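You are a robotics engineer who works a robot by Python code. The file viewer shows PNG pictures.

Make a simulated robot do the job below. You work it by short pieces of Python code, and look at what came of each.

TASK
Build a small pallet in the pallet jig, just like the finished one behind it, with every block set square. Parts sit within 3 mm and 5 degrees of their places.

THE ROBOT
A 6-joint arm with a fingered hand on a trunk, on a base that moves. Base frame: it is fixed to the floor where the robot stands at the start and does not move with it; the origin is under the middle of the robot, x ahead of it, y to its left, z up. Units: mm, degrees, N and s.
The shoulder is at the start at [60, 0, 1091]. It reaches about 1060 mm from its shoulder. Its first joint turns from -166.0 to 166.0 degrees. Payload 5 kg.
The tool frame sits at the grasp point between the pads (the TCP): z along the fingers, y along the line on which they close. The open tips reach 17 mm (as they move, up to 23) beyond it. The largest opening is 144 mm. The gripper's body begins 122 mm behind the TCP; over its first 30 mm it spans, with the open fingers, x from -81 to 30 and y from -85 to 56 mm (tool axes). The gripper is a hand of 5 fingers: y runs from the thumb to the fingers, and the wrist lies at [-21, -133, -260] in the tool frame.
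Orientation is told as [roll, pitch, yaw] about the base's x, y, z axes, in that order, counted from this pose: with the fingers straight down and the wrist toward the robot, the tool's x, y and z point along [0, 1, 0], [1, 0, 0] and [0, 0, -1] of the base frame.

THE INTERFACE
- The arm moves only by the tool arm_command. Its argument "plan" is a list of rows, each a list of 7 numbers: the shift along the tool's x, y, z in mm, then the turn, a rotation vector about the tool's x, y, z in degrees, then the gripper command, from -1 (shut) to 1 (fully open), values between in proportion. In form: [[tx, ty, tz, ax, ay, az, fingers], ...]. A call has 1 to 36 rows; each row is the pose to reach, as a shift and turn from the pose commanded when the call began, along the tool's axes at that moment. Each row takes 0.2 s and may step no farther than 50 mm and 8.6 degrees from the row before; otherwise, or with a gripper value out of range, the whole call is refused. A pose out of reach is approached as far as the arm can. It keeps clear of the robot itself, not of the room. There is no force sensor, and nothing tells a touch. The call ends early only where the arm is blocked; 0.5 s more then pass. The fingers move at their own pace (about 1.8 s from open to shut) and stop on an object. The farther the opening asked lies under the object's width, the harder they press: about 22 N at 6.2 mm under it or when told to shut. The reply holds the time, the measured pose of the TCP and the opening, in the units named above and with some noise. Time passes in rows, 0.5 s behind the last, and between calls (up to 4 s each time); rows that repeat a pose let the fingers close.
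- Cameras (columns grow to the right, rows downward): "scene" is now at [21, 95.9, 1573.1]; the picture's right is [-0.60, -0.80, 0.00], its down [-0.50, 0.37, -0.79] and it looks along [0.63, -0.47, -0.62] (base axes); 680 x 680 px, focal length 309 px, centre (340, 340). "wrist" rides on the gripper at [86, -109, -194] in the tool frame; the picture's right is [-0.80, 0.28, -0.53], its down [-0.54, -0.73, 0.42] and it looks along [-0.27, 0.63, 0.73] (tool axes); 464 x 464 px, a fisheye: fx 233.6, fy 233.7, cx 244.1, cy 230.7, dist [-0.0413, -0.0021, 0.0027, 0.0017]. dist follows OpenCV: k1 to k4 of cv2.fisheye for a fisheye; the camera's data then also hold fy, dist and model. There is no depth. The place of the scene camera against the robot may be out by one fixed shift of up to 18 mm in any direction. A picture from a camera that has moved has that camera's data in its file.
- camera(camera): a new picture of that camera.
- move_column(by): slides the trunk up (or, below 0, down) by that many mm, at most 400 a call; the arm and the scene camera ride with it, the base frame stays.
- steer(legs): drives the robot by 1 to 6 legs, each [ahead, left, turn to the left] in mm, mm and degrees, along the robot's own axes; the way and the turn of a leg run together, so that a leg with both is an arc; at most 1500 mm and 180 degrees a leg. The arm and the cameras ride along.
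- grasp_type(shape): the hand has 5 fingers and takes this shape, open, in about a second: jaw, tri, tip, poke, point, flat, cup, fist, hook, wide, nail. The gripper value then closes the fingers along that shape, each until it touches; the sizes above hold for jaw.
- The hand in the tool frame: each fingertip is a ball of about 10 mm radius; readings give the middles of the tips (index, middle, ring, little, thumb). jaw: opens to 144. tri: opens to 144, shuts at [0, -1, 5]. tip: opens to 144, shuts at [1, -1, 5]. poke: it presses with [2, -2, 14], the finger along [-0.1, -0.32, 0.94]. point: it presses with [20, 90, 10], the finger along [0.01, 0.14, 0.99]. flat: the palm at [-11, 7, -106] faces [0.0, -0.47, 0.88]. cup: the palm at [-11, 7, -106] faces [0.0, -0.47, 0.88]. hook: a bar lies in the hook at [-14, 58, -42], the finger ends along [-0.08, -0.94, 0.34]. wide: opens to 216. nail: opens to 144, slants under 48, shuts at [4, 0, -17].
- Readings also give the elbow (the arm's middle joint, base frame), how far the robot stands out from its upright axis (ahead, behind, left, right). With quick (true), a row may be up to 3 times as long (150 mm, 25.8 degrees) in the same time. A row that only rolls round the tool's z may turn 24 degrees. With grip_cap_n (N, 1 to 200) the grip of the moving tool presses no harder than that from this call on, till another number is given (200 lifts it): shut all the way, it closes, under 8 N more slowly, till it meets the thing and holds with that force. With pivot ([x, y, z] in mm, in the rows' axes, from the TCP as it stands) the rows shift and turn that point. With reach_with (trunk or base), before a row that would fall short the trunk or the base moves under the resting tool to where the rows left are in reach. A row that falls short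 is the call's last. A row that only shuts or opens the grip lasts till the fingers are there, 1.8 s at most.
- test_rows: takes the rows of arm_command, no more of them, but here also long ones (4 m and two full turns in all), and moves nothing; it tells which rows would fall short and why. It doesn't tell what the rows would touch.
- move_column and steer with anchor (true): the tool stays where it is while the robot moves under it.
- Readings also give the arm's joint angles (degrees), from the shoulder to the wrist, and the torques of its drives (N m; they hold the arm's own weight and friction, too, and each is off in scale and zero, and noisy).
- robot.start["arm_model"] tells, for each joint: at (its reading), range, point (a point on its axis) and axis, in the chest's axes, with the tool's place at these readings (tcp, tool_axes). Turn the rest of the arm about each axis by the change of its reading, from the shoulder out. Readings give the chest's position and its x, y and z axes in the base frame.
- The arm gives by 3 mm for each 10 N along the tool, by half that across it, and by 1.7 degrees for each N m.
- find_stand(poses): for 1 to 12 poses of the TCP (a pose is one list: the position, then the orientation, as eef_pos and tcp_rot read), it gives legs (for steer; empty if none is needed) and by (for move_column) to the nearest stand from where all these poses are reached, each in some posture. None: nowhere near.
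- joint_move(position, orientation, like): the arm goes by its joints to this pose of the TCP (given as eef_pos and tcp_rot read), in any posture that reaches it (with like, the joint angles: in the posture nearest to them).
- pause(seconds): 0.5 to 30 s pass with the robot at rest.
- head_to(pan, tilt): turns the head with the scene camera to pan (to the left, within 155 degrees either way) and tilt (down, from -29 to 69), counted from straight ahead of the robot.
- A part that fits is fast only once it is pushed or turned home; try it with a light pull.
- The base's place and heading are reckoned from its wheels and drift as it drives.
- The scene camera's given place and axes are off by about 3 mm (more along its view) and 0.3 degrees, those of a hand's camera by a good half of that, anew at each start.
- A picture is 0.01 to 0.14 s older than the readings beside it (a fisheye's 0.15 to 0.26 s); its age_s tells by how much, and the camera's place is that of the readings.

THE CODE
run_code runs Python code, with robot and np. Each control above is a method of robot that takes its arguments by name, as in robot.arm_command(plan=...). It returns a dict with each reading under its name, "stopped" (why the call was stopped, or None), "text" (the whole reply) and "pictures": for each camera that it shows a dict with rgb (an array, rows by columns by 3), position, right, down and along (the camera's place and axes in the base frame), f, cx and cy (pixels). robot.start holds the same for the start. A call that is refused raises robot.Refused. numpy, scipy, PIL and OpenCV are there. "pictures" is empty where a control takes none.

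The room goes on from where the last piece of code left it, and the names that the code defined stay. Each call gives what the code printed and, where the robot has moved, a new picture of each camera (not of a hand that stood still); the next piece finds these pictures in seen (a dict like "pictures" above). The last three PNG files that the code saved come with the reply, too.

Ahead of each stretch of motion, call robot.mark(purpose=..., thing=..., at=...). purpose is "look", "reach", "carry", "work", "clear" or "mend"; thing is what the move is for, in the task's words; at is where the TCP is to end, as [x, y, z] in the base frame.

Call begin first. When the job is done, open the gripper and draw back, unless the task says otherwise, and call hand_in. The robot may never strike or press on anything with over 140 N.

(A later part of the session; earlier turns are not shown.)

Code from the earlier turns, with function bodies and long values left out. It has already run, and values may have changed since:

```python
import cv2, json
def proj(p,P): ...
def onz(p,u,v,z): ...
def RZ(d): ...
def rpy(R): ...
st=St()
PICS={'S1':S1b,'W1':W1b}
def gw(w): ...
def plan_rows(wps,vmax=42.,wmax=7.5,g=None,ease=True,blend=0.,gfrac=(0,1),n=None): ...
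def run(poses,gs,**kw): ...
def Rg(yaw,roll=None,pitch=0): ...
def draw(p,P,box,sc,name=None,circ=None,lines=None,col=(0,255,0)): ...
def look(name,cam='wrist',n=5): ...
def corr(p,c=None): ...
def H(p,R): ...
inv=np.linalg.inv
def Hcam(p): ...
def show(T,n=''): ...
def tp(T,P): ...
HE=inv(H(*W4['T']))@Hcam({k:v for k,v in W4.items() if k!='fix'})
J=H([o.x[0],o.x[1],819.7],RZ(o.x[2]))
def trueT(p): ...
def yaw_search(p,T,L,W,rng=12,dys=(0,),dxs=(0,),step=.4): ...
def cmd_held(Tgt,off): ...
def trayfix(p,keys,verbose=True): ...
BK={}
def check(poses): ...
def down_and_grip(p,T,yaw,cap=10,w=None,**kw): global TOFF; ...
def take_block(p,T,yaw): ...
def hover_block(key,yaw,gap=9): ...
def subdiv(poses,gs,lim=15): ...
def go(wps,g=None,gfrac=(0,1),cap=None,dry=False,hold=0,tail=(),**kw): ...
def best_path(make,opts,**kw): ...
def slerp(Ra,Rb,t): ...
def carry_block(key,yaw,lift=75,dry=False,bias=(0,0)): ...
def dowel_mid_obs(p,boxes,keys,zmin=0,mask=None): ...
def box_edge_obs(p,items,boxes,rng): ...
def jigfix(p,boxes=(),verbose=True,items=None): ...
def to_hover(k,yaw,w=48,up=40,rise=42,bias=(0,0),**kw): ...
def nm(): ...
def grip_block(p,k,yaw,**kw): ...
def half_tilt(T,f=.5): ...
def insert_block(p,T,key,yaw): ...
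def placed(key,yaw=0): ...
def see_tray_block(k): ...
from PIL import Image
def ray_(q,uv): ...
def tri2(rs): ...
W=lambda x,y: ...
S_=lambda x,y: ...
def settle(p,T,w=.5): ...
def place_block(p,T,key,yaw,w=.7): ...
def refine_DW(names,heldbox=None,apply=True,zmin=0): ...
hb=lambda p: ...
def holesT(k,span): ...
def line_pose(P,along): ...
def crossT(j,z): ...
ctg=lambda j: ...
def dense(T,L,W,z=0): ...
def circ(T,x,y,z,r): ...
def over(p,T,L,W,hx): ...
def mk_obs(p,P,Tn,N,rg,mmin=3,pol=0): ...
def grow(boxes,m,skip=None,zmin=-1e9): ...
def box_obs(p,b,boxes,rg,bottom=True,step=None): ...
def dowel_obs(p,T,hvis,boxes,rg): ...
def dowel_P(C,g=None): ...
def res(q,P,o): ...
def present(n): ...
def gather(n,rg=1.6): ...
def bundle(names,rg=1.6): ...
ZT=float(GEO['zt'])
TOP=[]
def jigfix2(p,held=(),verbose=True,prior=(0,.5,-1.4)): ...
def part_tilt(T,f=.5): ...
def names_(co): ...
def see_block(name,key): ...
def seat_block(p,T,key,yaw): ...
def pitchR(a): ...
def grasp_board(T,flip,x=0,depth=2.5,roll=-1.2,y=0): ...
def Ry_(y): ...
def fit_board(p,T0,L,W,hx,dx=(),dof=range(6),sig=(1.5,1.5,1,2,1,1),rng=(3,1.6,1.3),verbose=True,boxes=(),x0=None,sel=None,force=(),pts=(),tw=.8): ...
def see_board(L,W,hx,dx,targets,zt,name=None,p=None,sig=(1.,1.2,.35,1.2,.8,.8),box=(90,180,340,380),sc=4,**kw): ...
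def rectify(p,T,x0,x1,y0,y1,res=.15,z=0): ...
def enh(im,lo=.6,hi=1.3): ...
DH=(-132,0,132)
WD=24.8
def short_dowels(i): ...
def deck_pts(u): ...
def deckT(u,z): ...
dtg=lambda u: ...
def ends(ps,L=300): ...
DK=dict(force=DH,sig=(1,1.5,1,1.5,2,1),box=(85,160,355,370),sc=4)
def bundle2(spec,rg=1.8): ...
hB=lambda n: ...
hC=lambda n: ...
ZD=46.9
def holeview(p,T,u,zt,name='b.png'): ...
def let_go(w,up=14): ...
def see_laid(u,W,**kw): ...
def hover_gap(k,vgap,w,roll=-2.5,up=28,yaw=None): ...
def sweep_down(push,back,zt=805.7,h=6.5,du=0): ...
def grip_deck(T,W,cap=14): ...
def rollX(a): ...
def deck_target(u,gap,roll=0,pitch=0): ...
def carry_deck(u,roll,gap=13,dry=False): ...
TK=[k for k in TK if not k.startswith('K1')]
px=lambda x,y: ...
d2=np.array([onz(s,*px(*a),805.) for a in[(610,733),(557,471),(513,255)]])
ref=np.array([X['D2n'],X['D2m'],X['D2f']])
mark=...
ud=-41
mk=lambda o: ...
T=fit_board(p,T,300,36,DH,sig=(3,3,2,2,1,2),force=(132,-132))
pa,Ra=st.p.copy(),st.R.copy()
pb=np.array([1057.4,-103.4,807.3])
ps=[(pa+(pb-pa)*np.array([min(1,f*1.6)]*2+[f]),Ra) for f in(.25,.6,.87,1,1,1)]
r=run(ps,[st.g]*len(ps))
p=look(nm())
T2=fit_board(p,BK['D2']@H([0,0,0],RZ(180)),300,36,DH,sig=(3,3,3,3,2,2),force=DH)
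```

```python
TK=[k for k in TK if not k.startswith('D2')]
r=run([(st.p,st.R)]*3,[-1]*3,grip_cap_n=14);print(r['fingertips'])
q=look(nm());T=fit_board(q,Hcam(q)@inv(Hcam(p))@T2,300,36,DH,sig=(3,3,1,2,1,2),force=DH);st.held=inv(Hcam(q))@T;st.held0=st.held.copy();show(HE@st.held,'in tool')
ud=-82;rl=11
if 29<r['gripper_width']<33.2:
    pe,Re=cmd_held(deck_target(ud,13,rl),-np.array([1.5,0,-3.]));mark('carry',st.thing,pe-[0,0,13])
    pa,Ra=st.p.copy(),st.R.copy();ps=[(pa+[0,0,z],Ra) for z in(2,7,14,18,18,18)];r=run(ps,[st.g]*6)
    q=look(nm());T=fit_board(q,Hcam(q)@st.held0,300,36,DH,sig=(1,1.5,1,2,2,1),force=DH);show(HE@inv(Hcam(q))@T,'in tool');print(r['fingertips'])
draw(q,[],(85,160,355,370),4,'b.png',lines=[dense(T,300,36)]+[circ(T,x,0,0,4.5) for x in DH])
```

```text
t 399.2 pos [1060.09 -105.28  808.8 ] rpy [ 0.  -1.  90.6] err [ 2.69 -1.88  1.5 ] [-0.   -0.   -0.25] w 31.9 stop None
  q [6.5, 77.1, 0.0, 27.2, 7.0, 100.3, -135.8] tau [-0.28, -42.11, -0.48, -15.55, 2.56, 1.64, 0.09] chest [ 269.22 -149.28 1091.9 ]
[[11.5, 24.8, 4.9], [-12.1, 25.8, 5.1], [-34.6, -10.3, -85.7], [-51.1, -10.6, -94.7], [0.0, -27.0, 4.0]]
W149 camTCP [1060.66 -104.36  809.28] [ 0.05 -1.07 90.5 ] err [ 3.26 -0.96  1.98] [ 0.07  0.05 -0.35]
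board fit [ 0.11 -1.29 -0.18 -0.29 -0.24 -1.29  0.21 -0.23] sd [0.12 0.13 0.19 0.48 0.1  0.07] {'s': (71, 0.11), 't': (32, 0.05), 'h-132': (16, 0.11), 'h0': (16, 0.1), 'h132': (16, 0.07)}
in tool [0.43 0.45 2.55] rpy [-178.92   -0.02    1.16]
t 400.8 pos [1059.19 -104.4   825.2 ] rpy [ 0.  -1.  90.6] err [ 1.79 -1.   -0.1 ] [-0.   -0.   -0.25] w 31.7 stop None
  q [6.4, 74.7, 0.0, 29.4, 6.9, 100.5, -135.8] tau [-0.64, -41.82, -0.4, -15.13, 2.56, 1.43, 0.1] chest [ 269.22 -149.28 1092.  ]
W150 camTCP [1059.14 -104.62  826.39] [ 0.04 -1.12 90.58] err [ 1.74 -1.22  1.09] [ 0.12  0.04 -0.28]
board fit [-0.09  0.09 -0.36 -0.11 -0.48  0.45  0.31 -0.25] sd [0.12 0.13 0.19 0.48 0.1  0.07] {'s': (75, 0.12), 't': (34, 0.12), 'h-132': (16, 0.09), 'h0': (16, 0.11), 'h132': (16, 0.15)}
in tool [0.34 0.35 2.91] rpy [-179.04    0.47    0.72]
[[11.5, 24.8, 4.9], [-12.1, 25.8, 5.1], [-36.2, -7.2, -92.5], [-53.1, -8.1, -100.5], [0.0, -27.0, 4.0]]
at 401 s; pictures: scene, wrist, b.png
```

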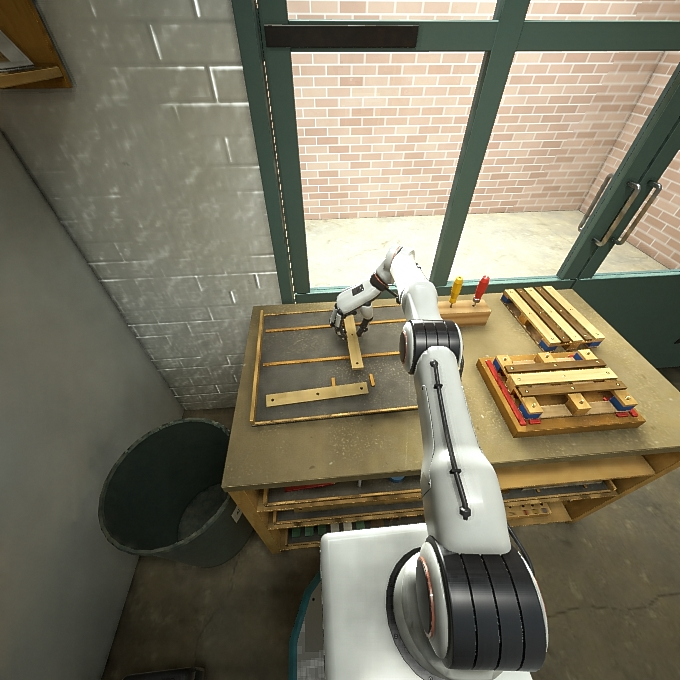

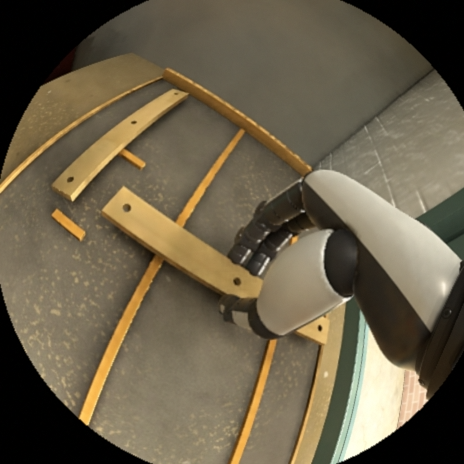

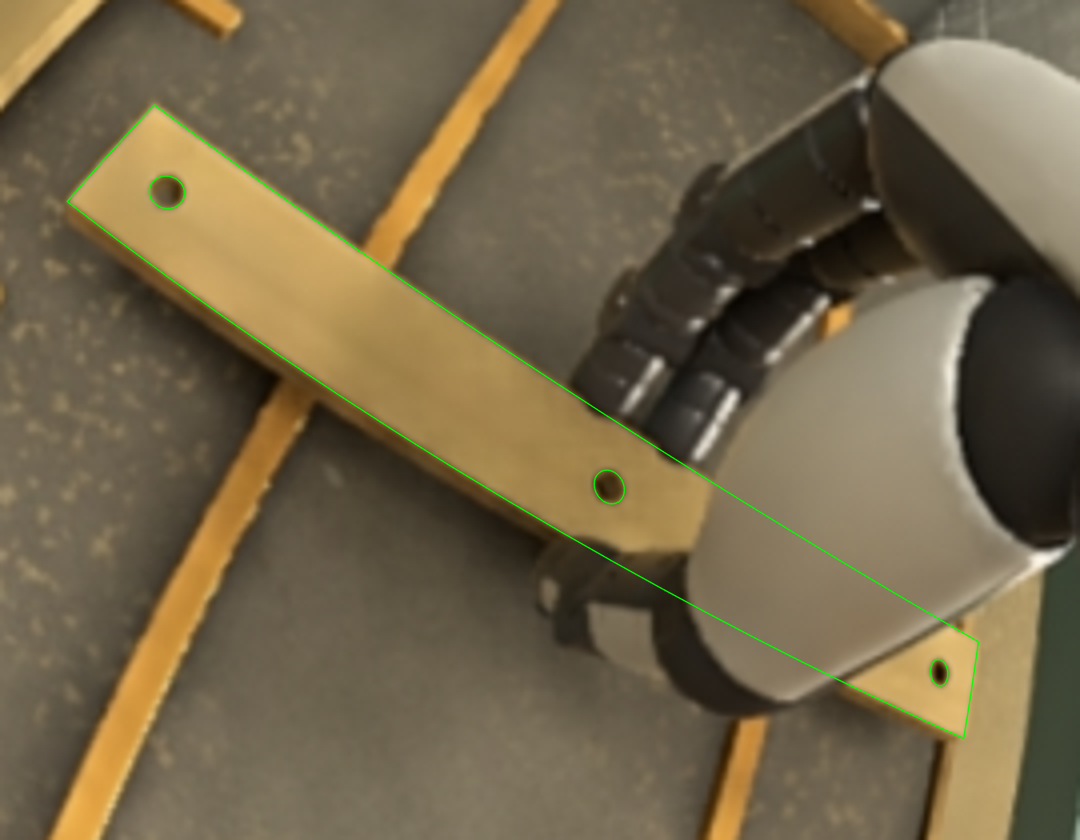

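```python
st.held=inv(Hcam(q))@T;st.held0=st.held.copy();rl=11;pt=1.8
pe,Re=cmd_held(deck_target(ud,14,rl,pt),-np.array([1.5,0,-3.]));print(pe,rpy(Re))
mk=lambda o:[(st.p+[-4,-8,40],slerp(st.R,Re,.02)),(np.array([o[1],-350,915.]),slerp(st.R,Re,o[0])),(pe+[8,26,18],slerp(st.R,Re,.98)),(pe,Re)]
w=best_path(mk,[(f,a) for f in(.3,.45,.6) for a in(850,880,910)],blend=1.2);ps=go(w,blend=1.2,hold=3,dry=True);ends(ps)
r=go(w,blend=1.2,hold=3)
p,T=see_board(300,36,DH,(),dtg(ud),ZT,**DK);show(HE@st.held,'in tool')
print(tp(inv(J)@trueT(p),np.array(p['r']['fingertips'])).round(1)[[0,1,4]])
```

```text
[ 695.76 -672.79  893.25] [ -2.46 -11.93   0.01]
rows 22 ik 0.0 maxstep [ 5.  7. 12.  4.  5.  2.] min|J5| 58.0 end [  71.   34.   97.   51.   58. -134.]
nearest to screwdrivers 112.0 max u 1205.0
rows 22 ik 0.0 maxstep [ 5.  7. 12.  4.  5.  2.] min|J5| 58.0 end [  71.   34.   97.   51.   58. -134.]
t 405.8 pos [ 696.23 -673.07  891.6 ] rpy [ -2.3 -12.   -0.5] err [ 0.47 -0.28 -1.65] [ 0.16 -0.07 -0.48] w 0.4 stop None
  q [70.3, 33.8, 0.0, 97.5, 50.9, 58.3, -132.9] tau [-0.65, -31.55, -0.62, -13.95, 2.15, 1.53, 0.08] chest [ 267.88 -149.69 1090.6 ]
W151 camTCP [ 696.06 -671.73  893.99] [ -2.21 -12.07  -0.53] err [0.3  1.06 0.74] [ 0.24 -0.15 -0.49]
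board fit [ 1.27  2.26  2.73  5.35 -1.47  0.21 -0.14 -0.28] sd [0.17 0.21 0.29 0.6  0.14 0.13] {'s': (52, 0.14), 't': (26, 0.87), 'h0': (10, 0.5), 'h132': (8, 0.41)}
jigfix [ 0.09 -0.18 -4.67 -0.09  0.02  0.09] {'b': (148, 0.36), 'd': (17, 0.21), 'g': (21, 0.45)} sd [0.26 0.41 0.39] true-cmd [ 0.49  0.85 -3.83]
board [-86.42   2.58  69.14] rpy [-5.76  0.22 89.81]
bottom holes - dowel tips [[-4.2, 2.4, 13.1], [-4.3, 2.4, 12.6], [-4.3, 2.4, 12.1]] [[12.5, 6.7, 5.5], [-12.7, 4.6, 5.2], [-35.8, -6.0, -93.5], [-51.8, -8.3, -100.4], [0.3, -6.2, 2.9]]
in tool [ 1.62 -1.85  0.13] rpy [-173.68    1.95    0.6 ]
[[-76.9  13.3  65.3]
 [-79.1 -11.9  66.1]
 [-90.1   1.1  65.6]]
at 406 s; pictures: scene, wrist, a.png
```

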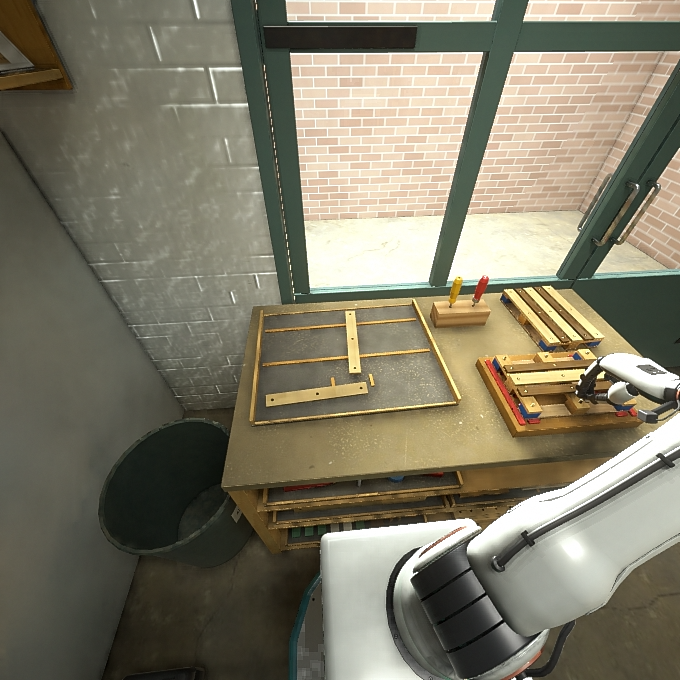

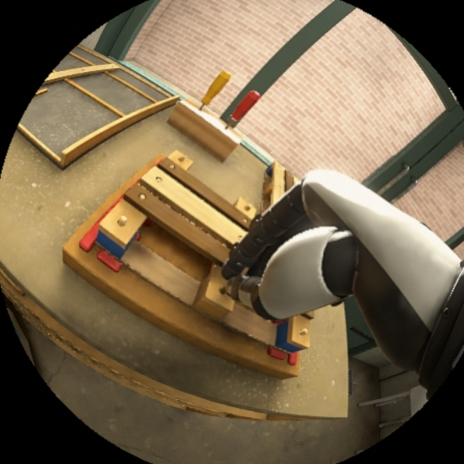

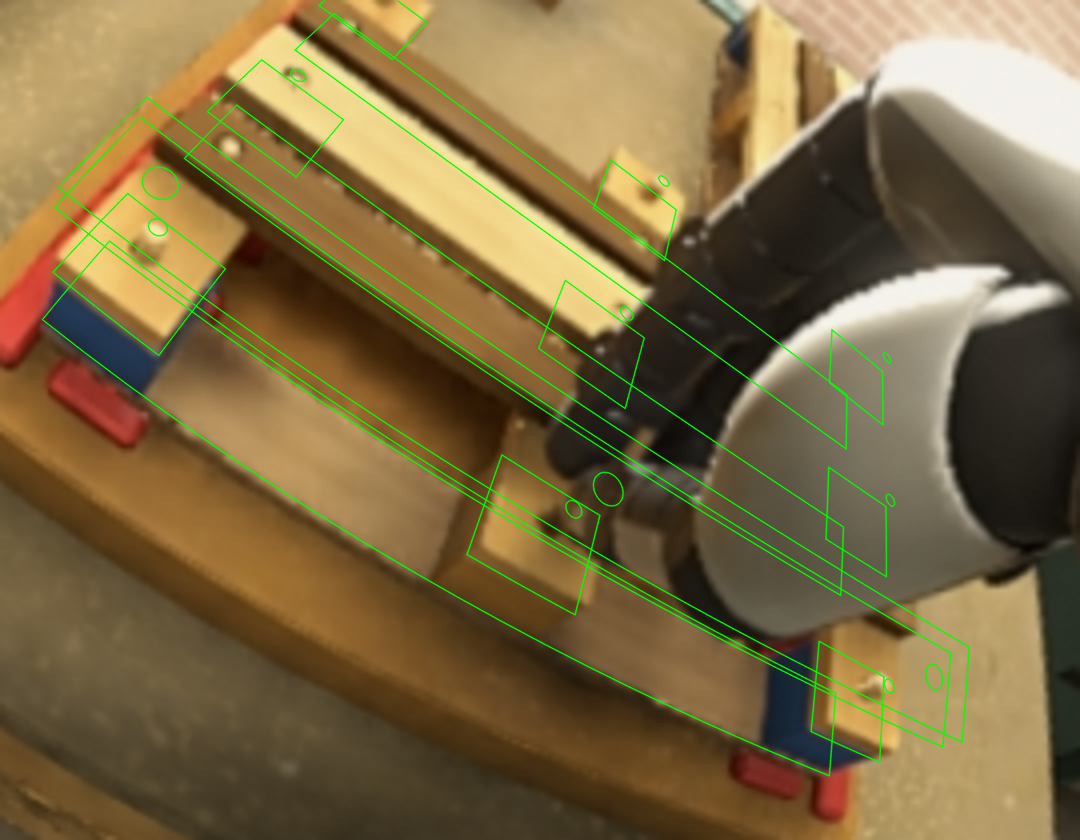

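```python
print(HE.round(3))
ims=[]
for k in('W150','W142','W144','W118','W127','W112'):
    pp=PICS[k];q_=corr(pp);Tt=trueT(pp);sc=6;x0,y0=205,245
    a=pp['rgb'][y0:y0+85,x0:x0+70].astype(np.float32);a=np.clip(255*(a/200)**.7,0,255).astype(np.uint8);a=cv2.resize(a,None,fx=sc,fy=sc,interpolation=cv2.INTER_CUBIC)
    for f in np.array(pp['r']['fingertips'])[[0,1,4]]:
        c=tp(Tt,f);d=c-q_['position'];d/=np.linalg.norm(d);e1=np.cross(d,[0,0,1]);e1/=np.linalg.norm(e1);e2=np.cross(d,e1);t=np.linspace(0,2*np.pi,40)[:,None]
        uv=(proj(q_,c+10*(np.cos(t)*e1+np.sin(t)*e2))-[x0,y0]+.5)*sc-.5;cv2.polylines(a,[uv.round().astype(np.int32)],True,(0,255,0),1)
    cv2.putText(a,k,(5,20),0,.6,(255,0,0),2);ims.append(a)
Image.fromarray(np.vstack([np.hstack(ims[:3]),np.hstack(ims[3:])])).save('a.png')
s=look('S_d2','scene');draw(s,[],(290,285,390,385),9,'b.png')
```

```text
[[  -0.8    -0.54   -0.27   84.62]
 [   0.28   -0.73    0.62 -106.09]
 [  -0.53    0.42    0.73 -193.78]
 [   0.      0.      0.      1.  ]]
at 406 s; pictures: a.png, b.png
```

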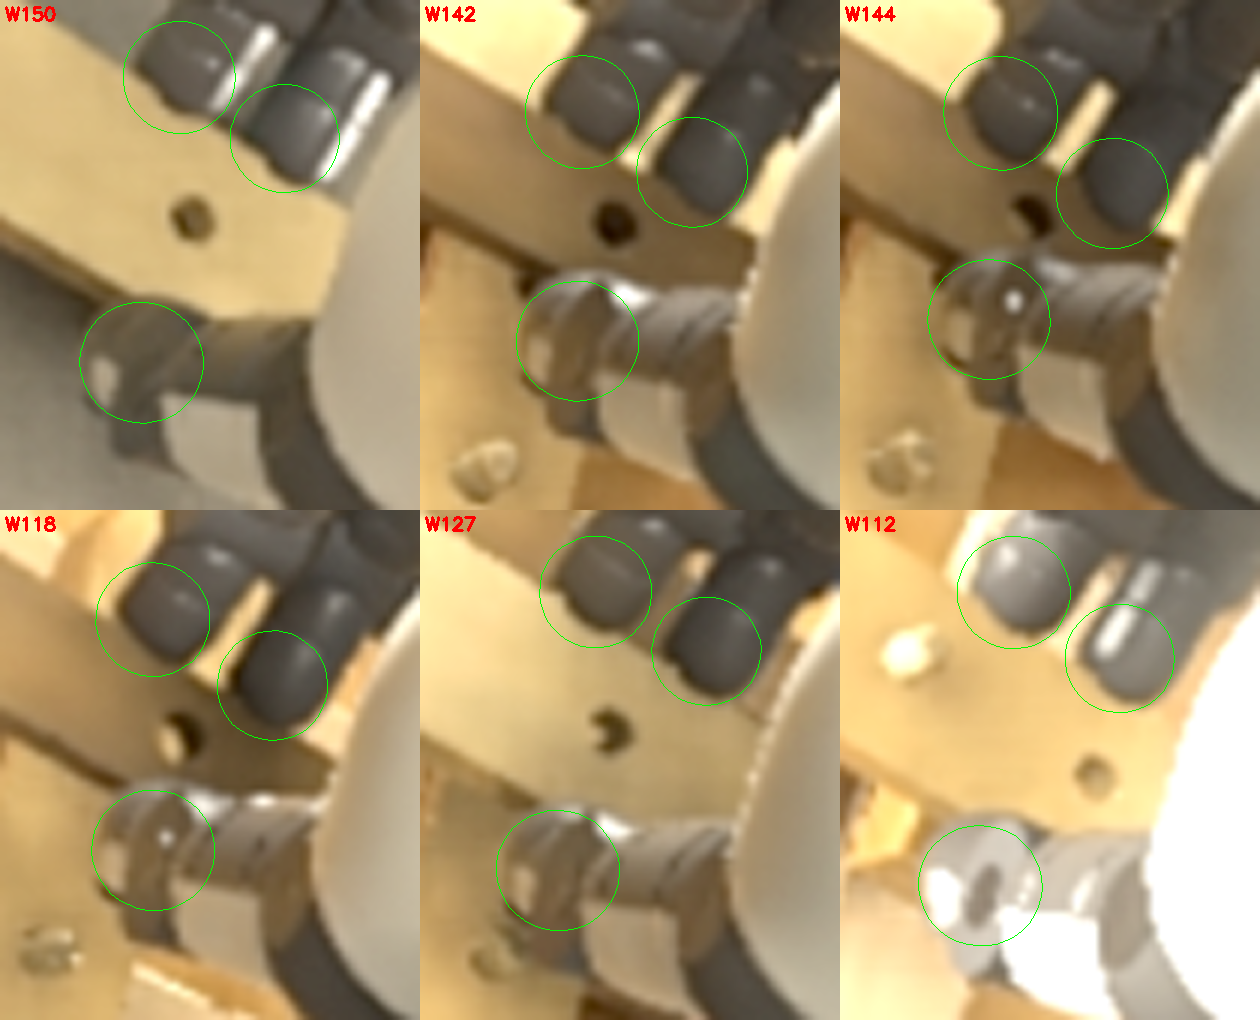

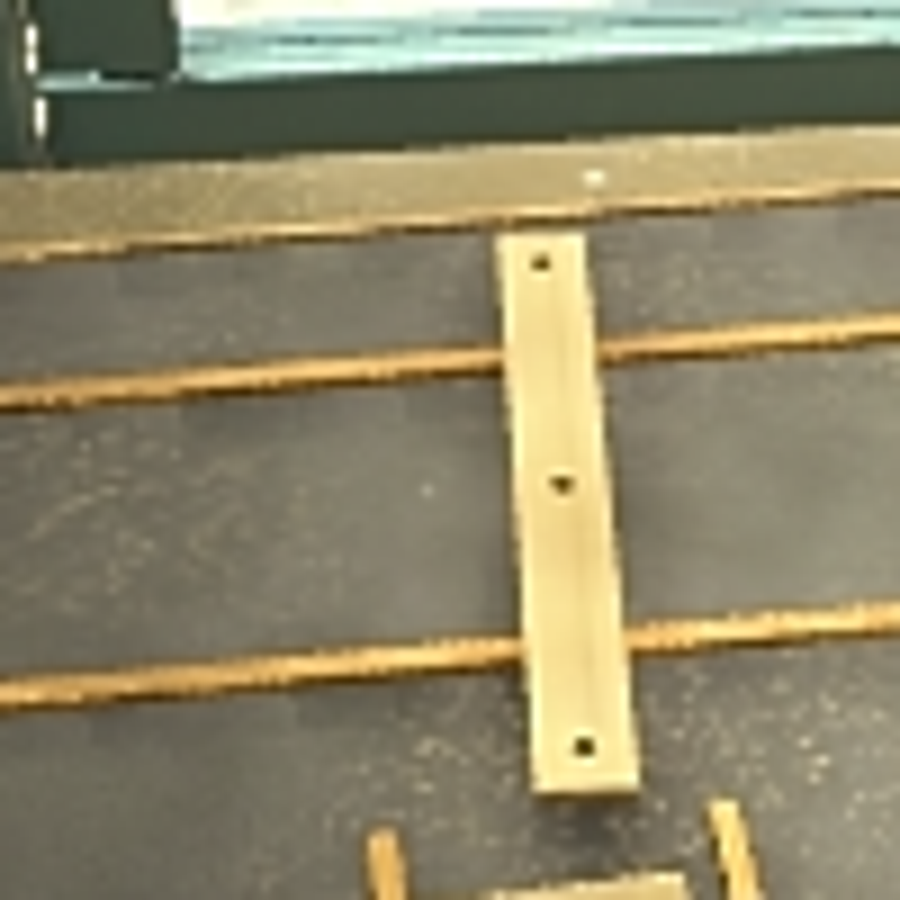

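```python
s=PICS['S_d2'];off_s=d2-ref
dd=np.array([onz(s,*px(*a),805.) for a in[(584,746),(562,484),(541,262)]])-off_s;print(dd)
yw=np.degrees(np.arctan2(*(dd[2]-dd[0])[[1,0]]));c=dd.mean(0);print(c,yw)
BK['D2']=H([c[0],c[1],805.05],RZ(yw))
_mark=mark
mark=lambda purpose,thing,p:_mark('mend',thing,p)
TOFF=np.array([3.6,-2.2,1.]);vg=c[1]-34.8
try: p=hover_gap('D2',vg,47,roll=-1.5,up=22)
finally: mark=_mark
T=BK['D2']@H([0,0,0],RZ(180));T=yaw_search(p,T,300,36,rng=2,dys=np.arange(-3,3.1,1),dxs=(-3,0,3));T=fit_board(p,T,300,36,DH,sig=(3,3,2,2,1,2),force=(132,-132));show(T,'D2');show(HE@inv(Hcam(p))@T,'in tool')
draw(p,[],(85,160,355,370),4,'b.png',lines=[dense(T,300,36)]+[circ(T,x,0,0,4.5) for x in DH])
```

```text
[[ 924.26  -98.35  805.03]
 [1053.98 -107.34  805.07]
 [1187.64 -115.64  805.07]]
[1055.29 -107.11  805.05] -3.756795223192433
rows 21 ik 0.0 maxstep [4. 6. 9. 3. 4. 1.] min|J5| 58.0 end [   7.   69.   40.   12.   93. -132.]
t 411.1 pos [1058.96 -108.44  830.8 ] rpy [-0.1 -1.6 86.2] err [ 4.98 -3.54 -0.31] [ 0.09 -0.11 -0.05] w 46.5 stop None
  q [7.1, 70.0, 0.0, 37.6, 11.3, 94.0, -132.5] tau [0.22, -40.1, -0.29, -15.49, 2.6, 1.6, 0.07] chest [ 268.76 -148.8  1090.5 ]
W152 camTCP [1057.88 -107.44  830.53] [-0.07 -1.76 86.11] err [ 3.9  -2.54 -0.58] [ 0.26 -0.09 -0.14]
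fix [ 2.17  0.62 -0.65  0.02 -0.01  0.04] res px [0.1  0.11 0.25]
['D3r', 'D3m', 'D3l'] true-cmd [ 6.04 -1.77 -1.17]
[[1050.03  -73.55  824.64]
 [1074.4   -73.3   825.13]
 [1057.73 -140.74  824.38]] [[12.2, 32.2, 6.3], [-12.1, 34.1, 5.9], [-35.0, -10.4, -79.1], [-52.0, -11.7, -88.1], [0.0, -34.3, 4.5]]
search [ 7.  -0.4  0.   1. ]
board fit [ 1.24 -1.03  0.52 -1.52  0.7  -0.24 -0.57 -0.17] sd [0.18 0.15 0.27 0.6  0.16 0.09] {'s': (82, 0.14), 't': (32, 0.3), 'h-132': (15, 0.27), 'h0': (13, 0.33), 'h132': (13, 0.46)}
D2 [1054.07 -106.99  805.57] rpy [ -1.52   0.69 175.6 ]
in tool [ 5.95 -1.47 24.33] rpy [-179.73   -0.62    0.53]
at 411 s; pictures: scene, wrist, a.png, b.png
```

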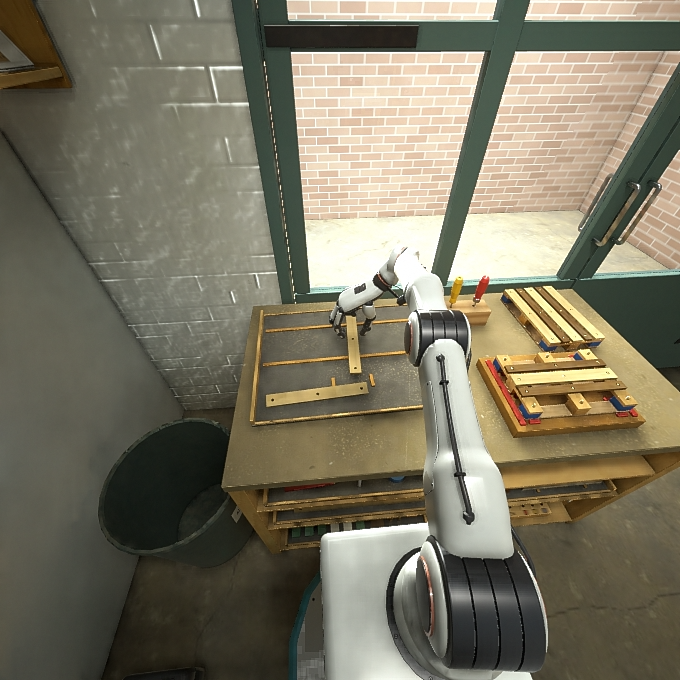

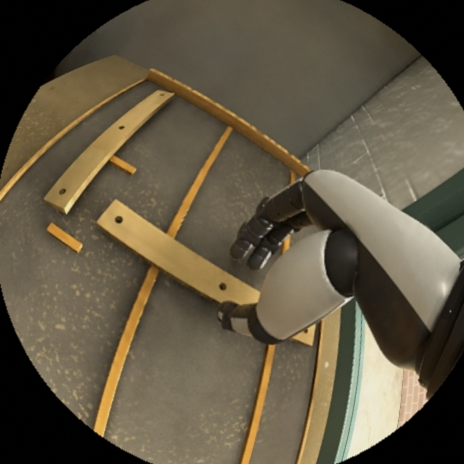

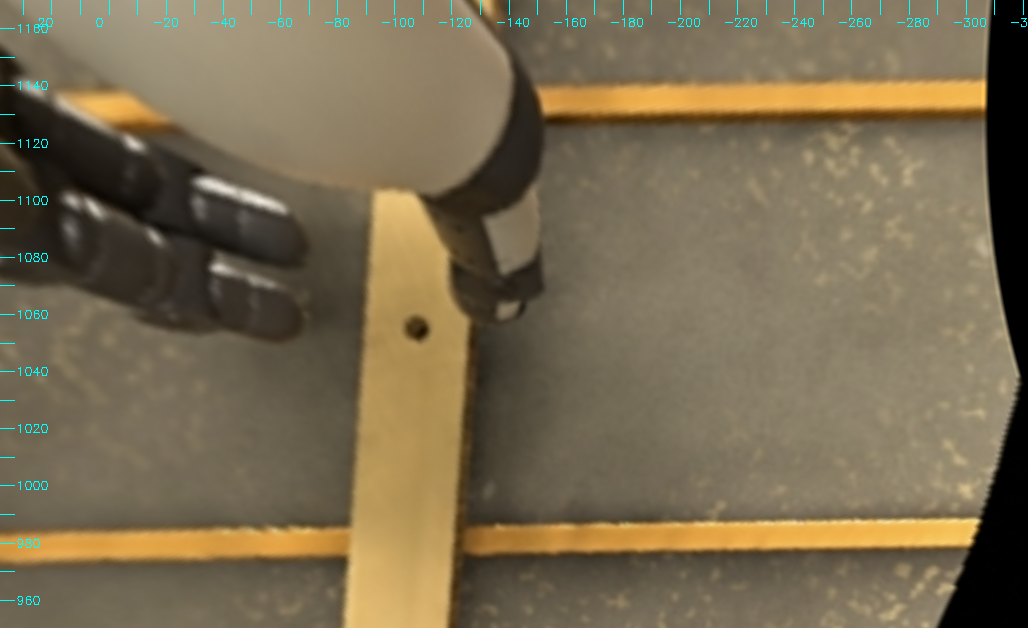

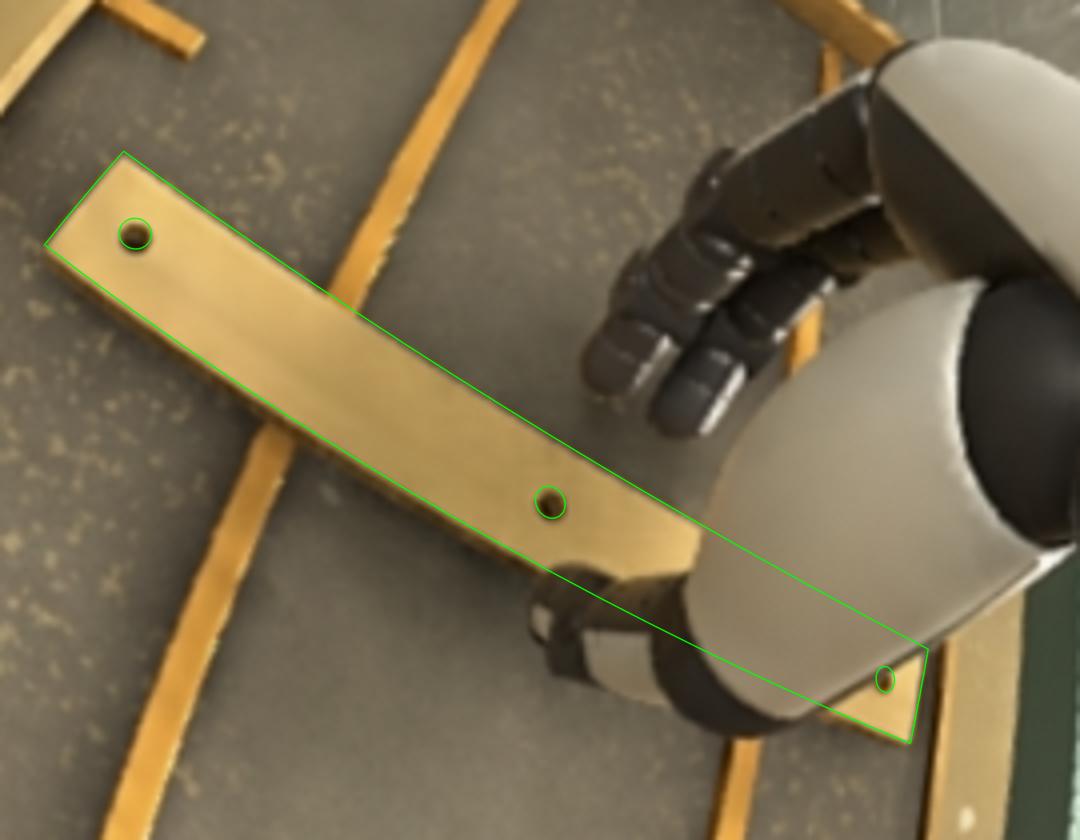

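```python
pa,Ra=st.p.copy(),st.R.copy();Rb=Rg(85.8,-1.2);pb=pa+[-4.3,0,-22.6];mark('mend',st.thing,pb)
ps=[(pa+(pb-pa)*np.array([min(1,f*1.6)]*2+[f]),slerp(Ra,Rb,min(1,f*1.6))) for f in(.25,.6,.87,1,1,1)]
assert check(ps);r=run(ps,[st.g]*len(ps))
p=look(nm());trayfix(p,TK);st.tips=tp(trueT(p),np.array(r['fingertips'])[[0,1,4]]);print(st.tips,trueT(p)[:3,3])
T2=fit_board(p,H([1055,-107.2,805.2],RZ(175.8)),300,36,DH,sig=(3,3,3,3,2,2),force=DH,rng=(4,3,1.6,1.3));show(T2,'D2 free fit');show(HE@inv(Hcam(p))@T2,'in tool')
draw(p,[],(85,160,355,370),4,'b.png',lines=[dense(T2,300,36)]+[circ(T2,x,0,0,4.5) for x in DH])
```

```text
rows 6 ik 0.0 maxstep [0. 2. 4. 1. 3. 0.] min|J5| 89.0 end [   7.   69.   43.   14.   89. -133.]
t 412.4 pos [1055.61 -108.1   809.1 ] rpy [ 0.  -1.6 85.6] err [ 5.93 -3.19  0.59] [ 0.4  -0.03 -0.2 ] w 46.5 stop None
  q [7.1, 70.0, 0.0, 40.6, 13.1, 90.7, -132.6] tau [-0.11, -40.99, -0.4, -14.8, 2.52, 1.38, -0.02] chest [ 268.76 -148.8  1090.6 ]
W153 camTCP [1054.55 -107.56  809.  ] [ 0.07 -1.75 85.55] err [ 4.87 -2.65  0.48] [ 0.56  0.03 -0.25]
fix [ 1.37 -0.89 -0.77  0.   -0.01  0.03] res px [0.05 0.14 0.16]
['D3r', 'D3m', 'D3l'] true-cmd [ 6.22 -3.49 -0.27]
[[1046.23  -75.18  802.95]
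 [1070.61  -75.17  803.38]
 [1053.26 -142.44  802.7 ]] [1055.9  -108.4   808.25]
board fit [-0.45  1.13  0.27 -0.69  0.09  0.11  0.15 -0.24] sd [0.12 0.13 0.19 0.5  0.1  0.07] {'s': (72, 0.1), 't': (32, 0.04), 'h-132': (16, 0.07), 'h0': (16, 0.1), 'h132': (16, 0.04)}
D2 free fit [1055.36 -108.36  805.47] rpy [ -0.69   0.09 175.91]
in tool [ 0.54 -0.09  2.78] rpy [-178.93   -0.14   -0.33]
at 412 s; pictures: scene, wrist, b.png
```

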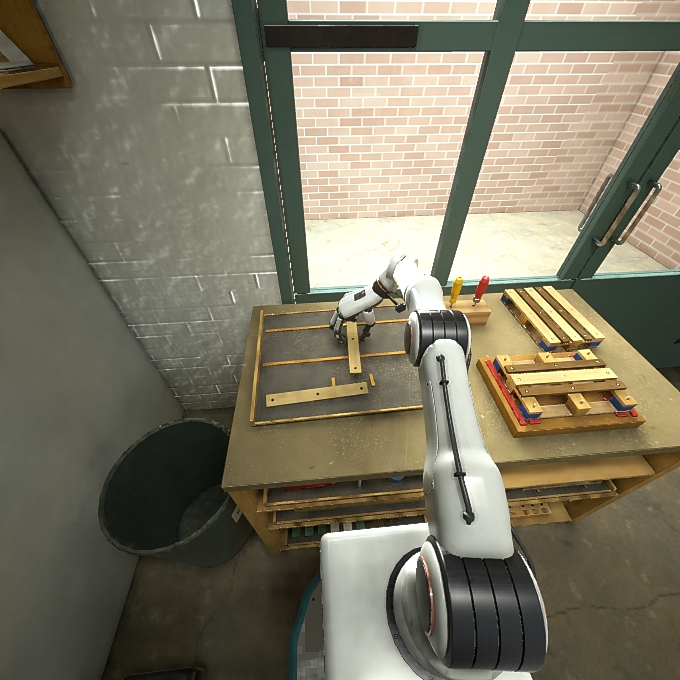

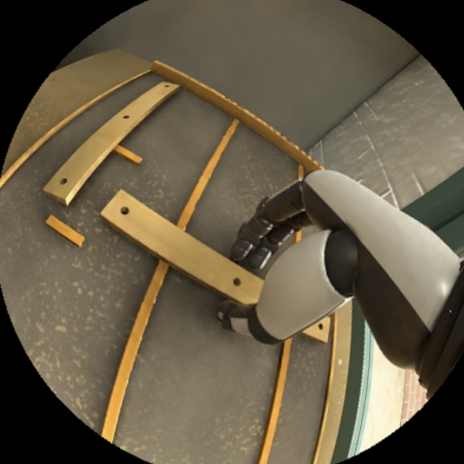

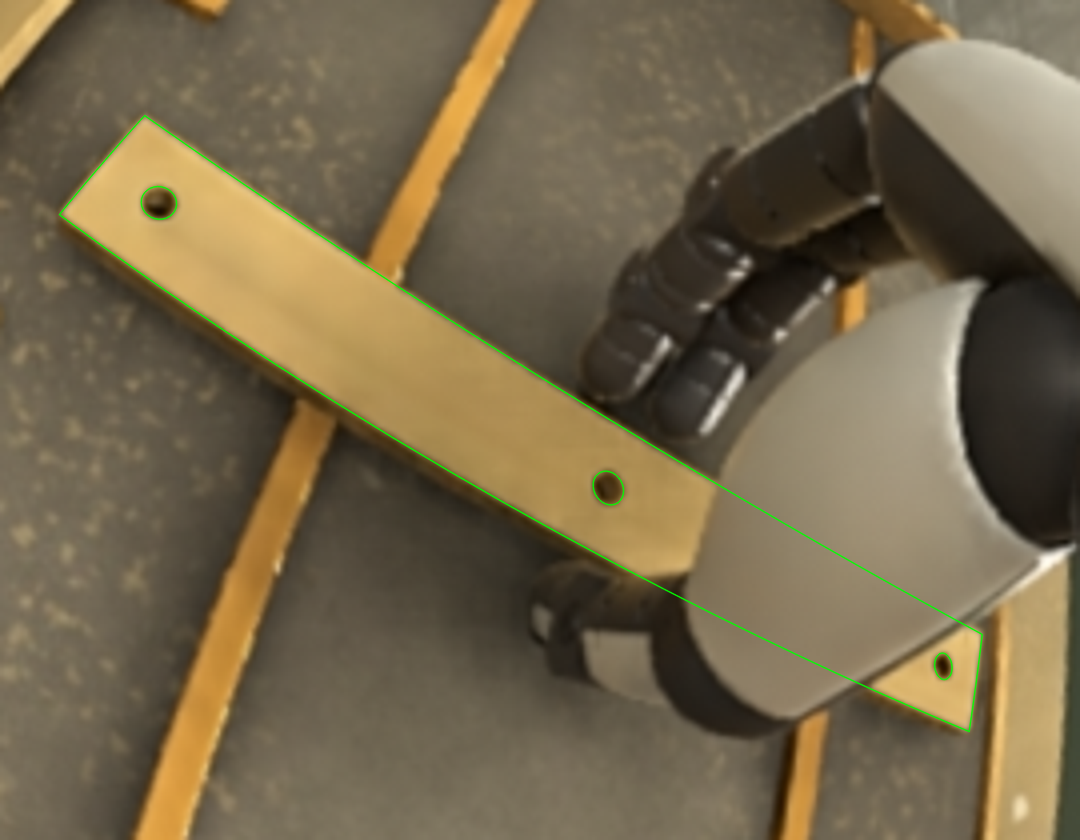

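```python
r=run([(st.p,st.R)]*3,[gw(29)]*3,grip_cap_n=14);print(r['fingertips'])
q=look(nm());T=fit_board(q,Hcam(q)@inv(Hcam(p))@T2,300,36,DH,sig=(3,3,1,2,1,2),force=DH);st.held=inv(Hcam(q))@T;st.held0=st.held.copy();show(HE@st.held,'in tool')
draw(q,[],(85,160,355,370),4,'b.png',lines=[dense(T,300,36)]+[circ(T,x,0,0,4.5) for x in DH])
```

```text
t 414.2 pos [1055.74 -108.17  809.1 ] rpy [ 0.  -1.6 85.6] err [ 6.06 -3.26  0.59] [ 0.4  -0.03 -0.2 ] w 34.0 stop None
  q [7.1, 70.0, 0.0, 40.6, 13.2, 90.6, -132.6] tau [-0.15, -41.26, -0.62, -15.21, 2.5, 1.5, 0.13] chest [ 268.76 -148.8  1090.5 ]
[[11.7, 26.9, 5.0], [-12.9, 25.2, 4.6], [-35.0, -9.2, -89.9], [-51.2, -8.7, -97.7], [0.6, -26.7, 4.0]]
W154 camTCP [1054.65 -107.66  808.93] [ 0.05 -1.75 85.55] err [ 4.97 -2.76  0.41] [ 0.55  0.01 -0.25]
board fit [ 0.17 -1.06 -0.05  0.3   0.08 -1.28  0.17 -0.25] sd [0.12 0.13 0.19 0.48 0.1  0.07] {'s': (75, 0.1), 't': (36, 0.05), 'h-132': (16, 0.06), 'h0': (16, 0.08), 'h132': (16, 0.11)}
in tool [0.72 0.97 2.85] rpy [-178.63   -0.25    0.94]
at 414 s; pictures: scene, wrist, b.png
```

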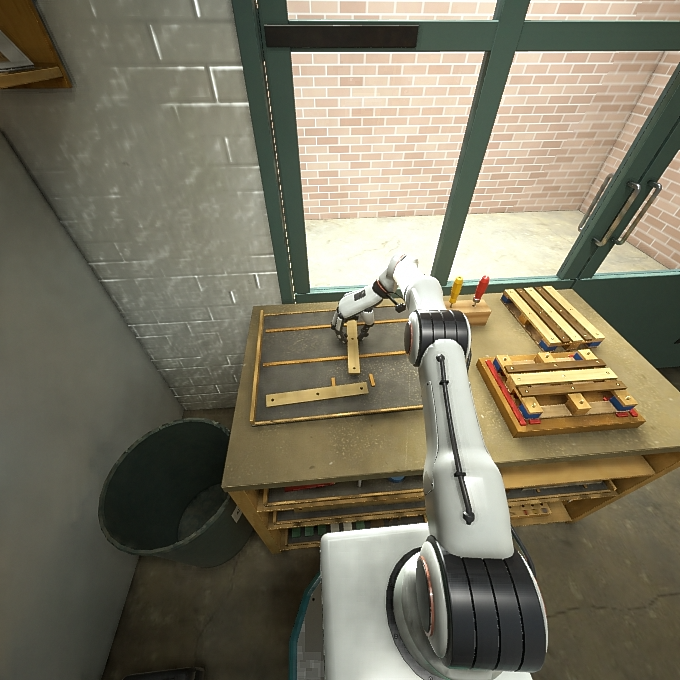

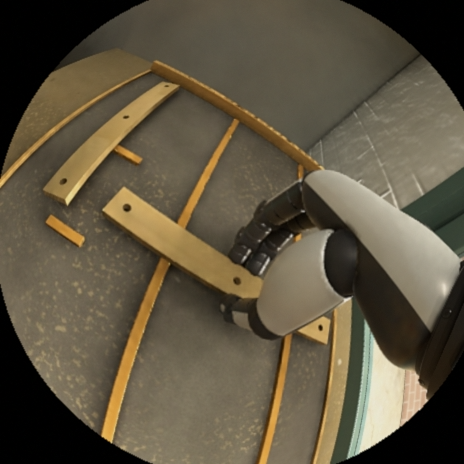

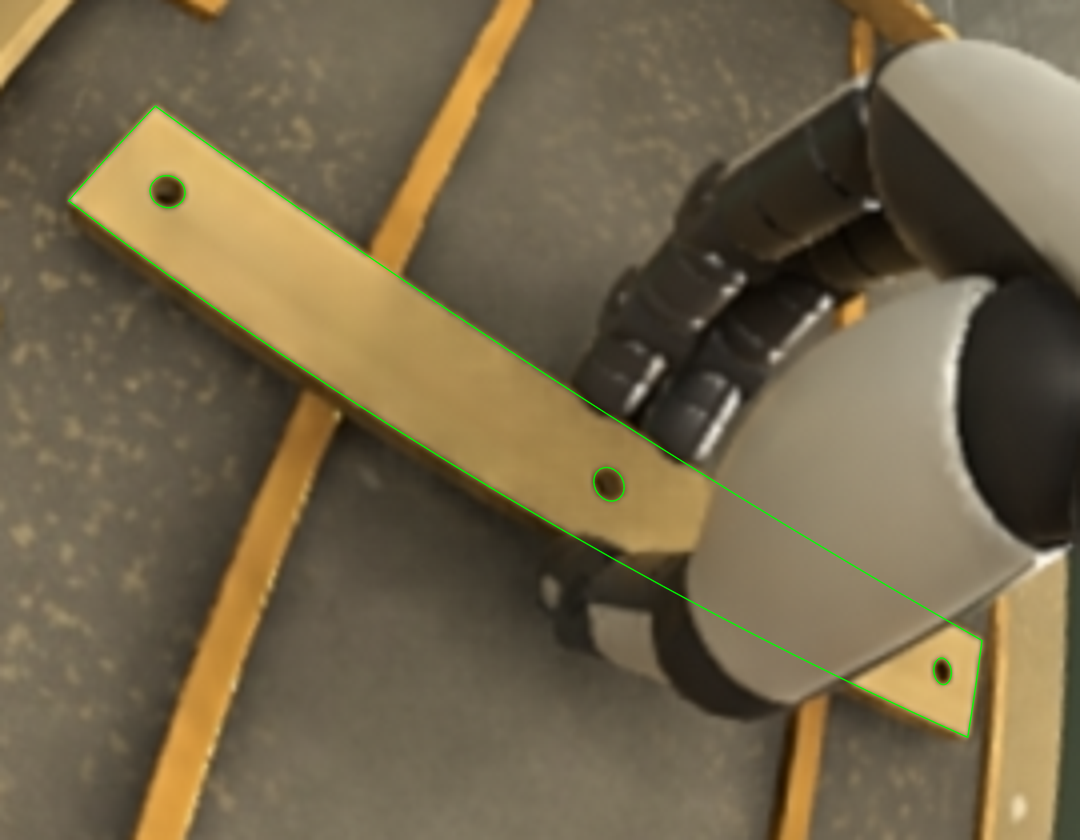

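```python
ud=-82;rl=11;pt=1.8
pe,Re=cmd_held(deck_target(ud,14,rl,pt),-np.array([1.,0.5,-3.5]));mark('carry',st.thing,pe-[0,0,13])
pa,Ra=st.p.copy(),st.R.copy();ps=[(pa+[0,0,z],Ra) for z in(1.5,5,10,14,16,16,16)];r=run(ps,[st.g]*7)
q=look(nm());T=fit_board(q,Hcam(q)@st.held0,300,36,DH,sig=(1,1.5,1,2,2,1),force=DH);show(HE@inv(Hcam(q))@T,'in tool');print(r['fingertips'])
draw(q,[],(85,160,355,370),4,'b.png',lines=[dense(T,300,36)]+[circ(T,x,0,0,4.5) for x in DH])
```

```text
t 415.7 pos [1053.25 -108.92  827.5 ] rpy [-0.1 -1.6 85.6] err [ 3.57 -4.02  2.99] [ 0.39 -0.13 -0.2 ] w 34.0 stop None
  q [7.2, 67.9, 0.0, 42.0, 12.8, 91.3, -132.5] tau [0.07, -40.48, -0.43, -15.78, 2.38, 1.64, 0.15] chest [ 268.76 -148.8  1090.5 ]
W155 camTCP [1051.89 -106.52  827.29] [-0.04 -1.72 85.65] err [ 2.21 -1.61  2.77] [ 0.51 -0.08 -0.15]
board fit [-0.36  0.12 -0.13  0.26  0.18  0.75  0.3  -0.24] sd [0.12 0.13 0.19 0.48 0.1  0.07] {'s': (77, 0.13), 't': (36, 0.16), 'h-132': (16, 0.09), 'h0': (16, 0.14), 'h132': (16, 0.09)}
in tool [0.36 0.84 2.98] rpy [-178.37   -0.41    0.19]
[[12.6, 24.8, 5.2], [-12.9, 25.2, 4.6], [-36.0, -6.0, -93.7], [-52.4, -6.7, -100.1], [0.6, -26.7, 4.0]]
at 416 s; pictures: scene, wrist, b.png
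```

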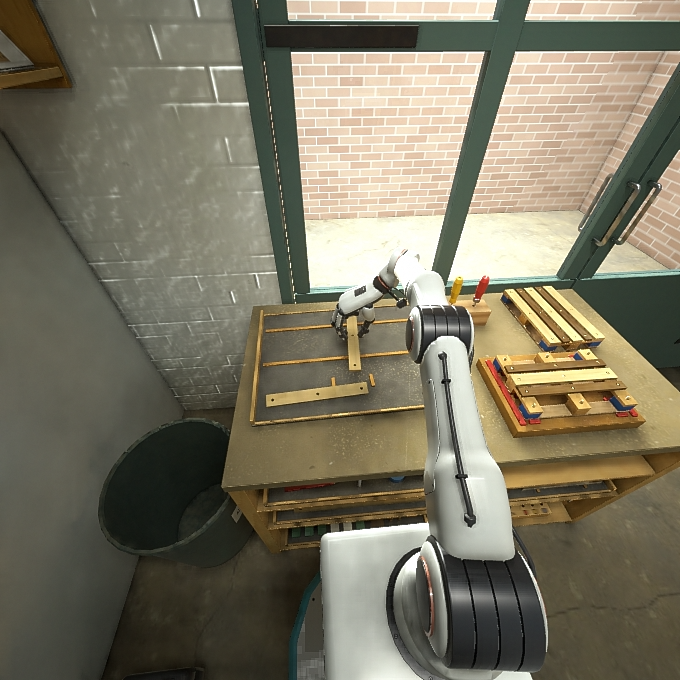

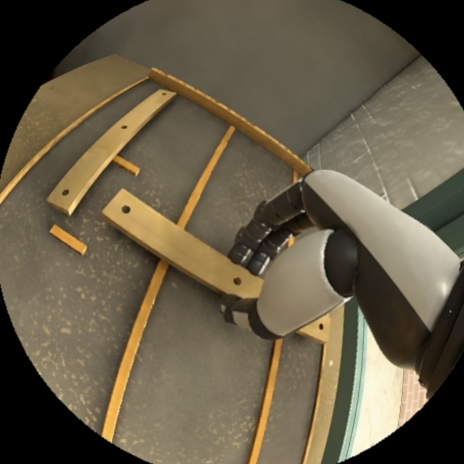

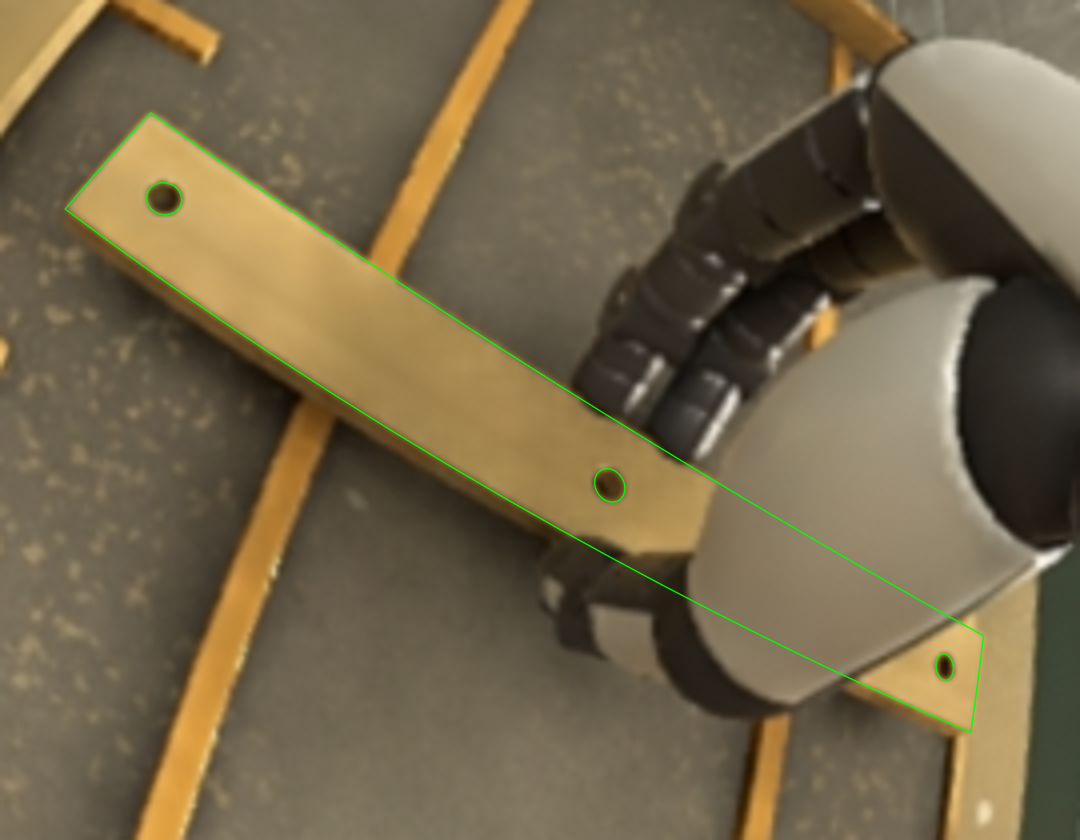

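```python
def smooth_rows(w,n,blend=1.6,ramp=.3):
    D=[(st.p,st.R)]+plan_rows(w,n=400,ease=False,blend=blend);t=(np.arange(n)+.5)/n
    v=np.minimum(np.minimum(t,1-t)/ramp,1);v=np.sin(v*np.pi/2)**1.3;s_=np.cumsum(v)/v.sum()
    return [D[int(round(a*400))] for a in s_]
def carry_soft(pe,Re,n=28,via=(-350,912.),us=(850,880,910),dry=False,first=(-8,-14,30),last=(8,26,16)):
    mk=lambda o:[(st.p+first,slerp(st.R,Re,.02)),(np.array([o[1],*via]),slerp(st.R,Re,o[0])),(pe+last,slerp(st.R,Re,.98)),(pe,Re)]
    w=best_path(mk,[(f,a) for f in(.3,.45,.6) for a in us],blend=1.6);ps=smooth_rows(w,n);ps+=[ps[-1]]*3;ends(ps)
    print(np.linalg.norm(np.diff([st.p]+[a for a,b in ps],axis=0),axis=1).round(0));assert check(ps)
    low=[]
    for a,b in ps:
        Pb=tp(inv(J)@H(a,b)@HE@st.held,[[x,y,-8] for x in np.linspace(-150,150,13) for y in(-18,18)]);k=(abs(Pb[:,0])<135)&(abs(Pb[:,1])<185)
        low.append(round(Pb[k,2].min()-ZT) if k.any() else None)
    print('over the dowel tips',low)
    if not dry:return run(ps,[st.g]*len(ps))
st.held=inv(Hcam(q))@T;st.held0=st.held.copy()
pe,Re=cmd_held(deck_target(ud,14,rl,pt),-np.array([1.,0.5,-3.5]));print(pe,rpy(Re))
carry_soft(pe,Re,dry=True)
```

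```text
[ 695.72 -673.34  893.7 ] [ -1.47 -12.62  -0.51]
nearest to screwdrivers 111.0 max u 1198.0
[ 2.  5. 12. 17. 22. 28. 29. 33. 33. 33. 33. 33. 33. 33. 33. 33. 33. 33. 33. 33. 33. 29. 28. 22. 17. 12.  5.  2.  0.  0.  0.]
rows 31 ik 0.0 maxstep [4. 4. 6. 3. 2. 1.] min|J5| 60.0 end [  71.   34.   97.   51.   60. -133.]
over the dowel tips [None, None, None, None, None, None, None, None, None, None, None, None, None, None, None, 35, 32, 30, 28, 26, 25, 24, 22, 18, 14, 9, 7, 7, 7, 7, 7]
at 416 s; pictures: none, as the robot has not moved
```

```python
r=carry_soft(pe,Re)
if r['gripper_width']>30.5:
    p,T=see_board(300,36,DH,(),dtg(ud),ZT,**DK);show(HE@st.held,'in tool')
    print(tp(inv(J)@trueT(p),np.array(p['r']['fingertips'])).round(1)[[0,1,4]])
```

```text
nearest to screwdrivers 111.0 max u 1198.0
[ 2.  5. 12. 17. 22. 28. 29. 33. 33. 33. 33. 33. 33. 33. 33. 33. 33. 33. 33. 33. 33. 29. 28. 22. 17. 12.  5.  2.  0.  0.  0.]
rows 31 ik 0.0 maxstep [4. 4. 6. 3. 2. 1.] min|J5| 60.0 end [  71.   34.   97.   51.   60. -133.]
over the dowel tips [None, None, None, None, None, None, None, None, None, None, None, None, None, None, None, 35, 32, 30, 28, 26, 25, 24, 22, 18, 14, 9, 7, 7, 7, 7, 7]
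t 422.8 pos [ 696.78 -674.89  892.3 ] rpy [ -1.5 -12.8  -0.6] err [ 1.06 -1.55 -1.4 ] [-0.03 -0.18 -0.1 ] w 34.0 stop None
  q [70.7, 34.6, 0.0, 96.7, 51.0, 59.5, -133.3] tau [-0.63, -31.91, -0.28, -14.36, 2.32, 1.7, 0.08] chest [ 265.93 -149.45 1089.6 ]
W156 camTCP [ 696.35 -673.23  892.68] [ -1.49 -12.9   -0.65] err [ 0.63  0.11 -1.02] [-0.02 -0.28 -0.15]
board fit [-0.37 -0.22 -0.34 -0.26  0.02  1.05  0.3  -0.36] sd [0.12 0.13 0.2  0.49 0.11 0.07] {'s': (74, 0.13), 't': (33, 0.03), 'h-132': (16, 0.12), 'h0': (16, 0.12), 'h132': (16, 0.12)}
jigfix [ 0.78  0.31 -3.69 -0.07  0.04  0.04] {'b': (149, 0.39), 'd': (18, 0.37), 'g': (20, 0.31)} sd [0.26 0.4  0.38] true-cmd [ 1.37  0.3  -4.67]
board [-82.02  -0.21  66.33] rpy [-11.47   2.12  90.7 ]
bottom holes - dowel tips [[3.0, -0.5, 14.8], [0.9, -0.6, 10.0], [-1.2, -0.7, 5.1]] [[12.6, 24.8, 5.2], [-12.9, 25.2, 4.6], [-36.0, -6.0, -93.7], [-52.4, -6.7, -100.1], [-0.9, -27.2, 2.5]]
in tool [-0.02  1.06  3.32] rpy [-178.62   -0.41   -0.86]
[[ -58.4   12.5   69.4]
 [ -58.2  -13.    70.8]
 [-109.7   -1.2   60.9]]
at 423 s; pictures: scene, wrist, a.png
```

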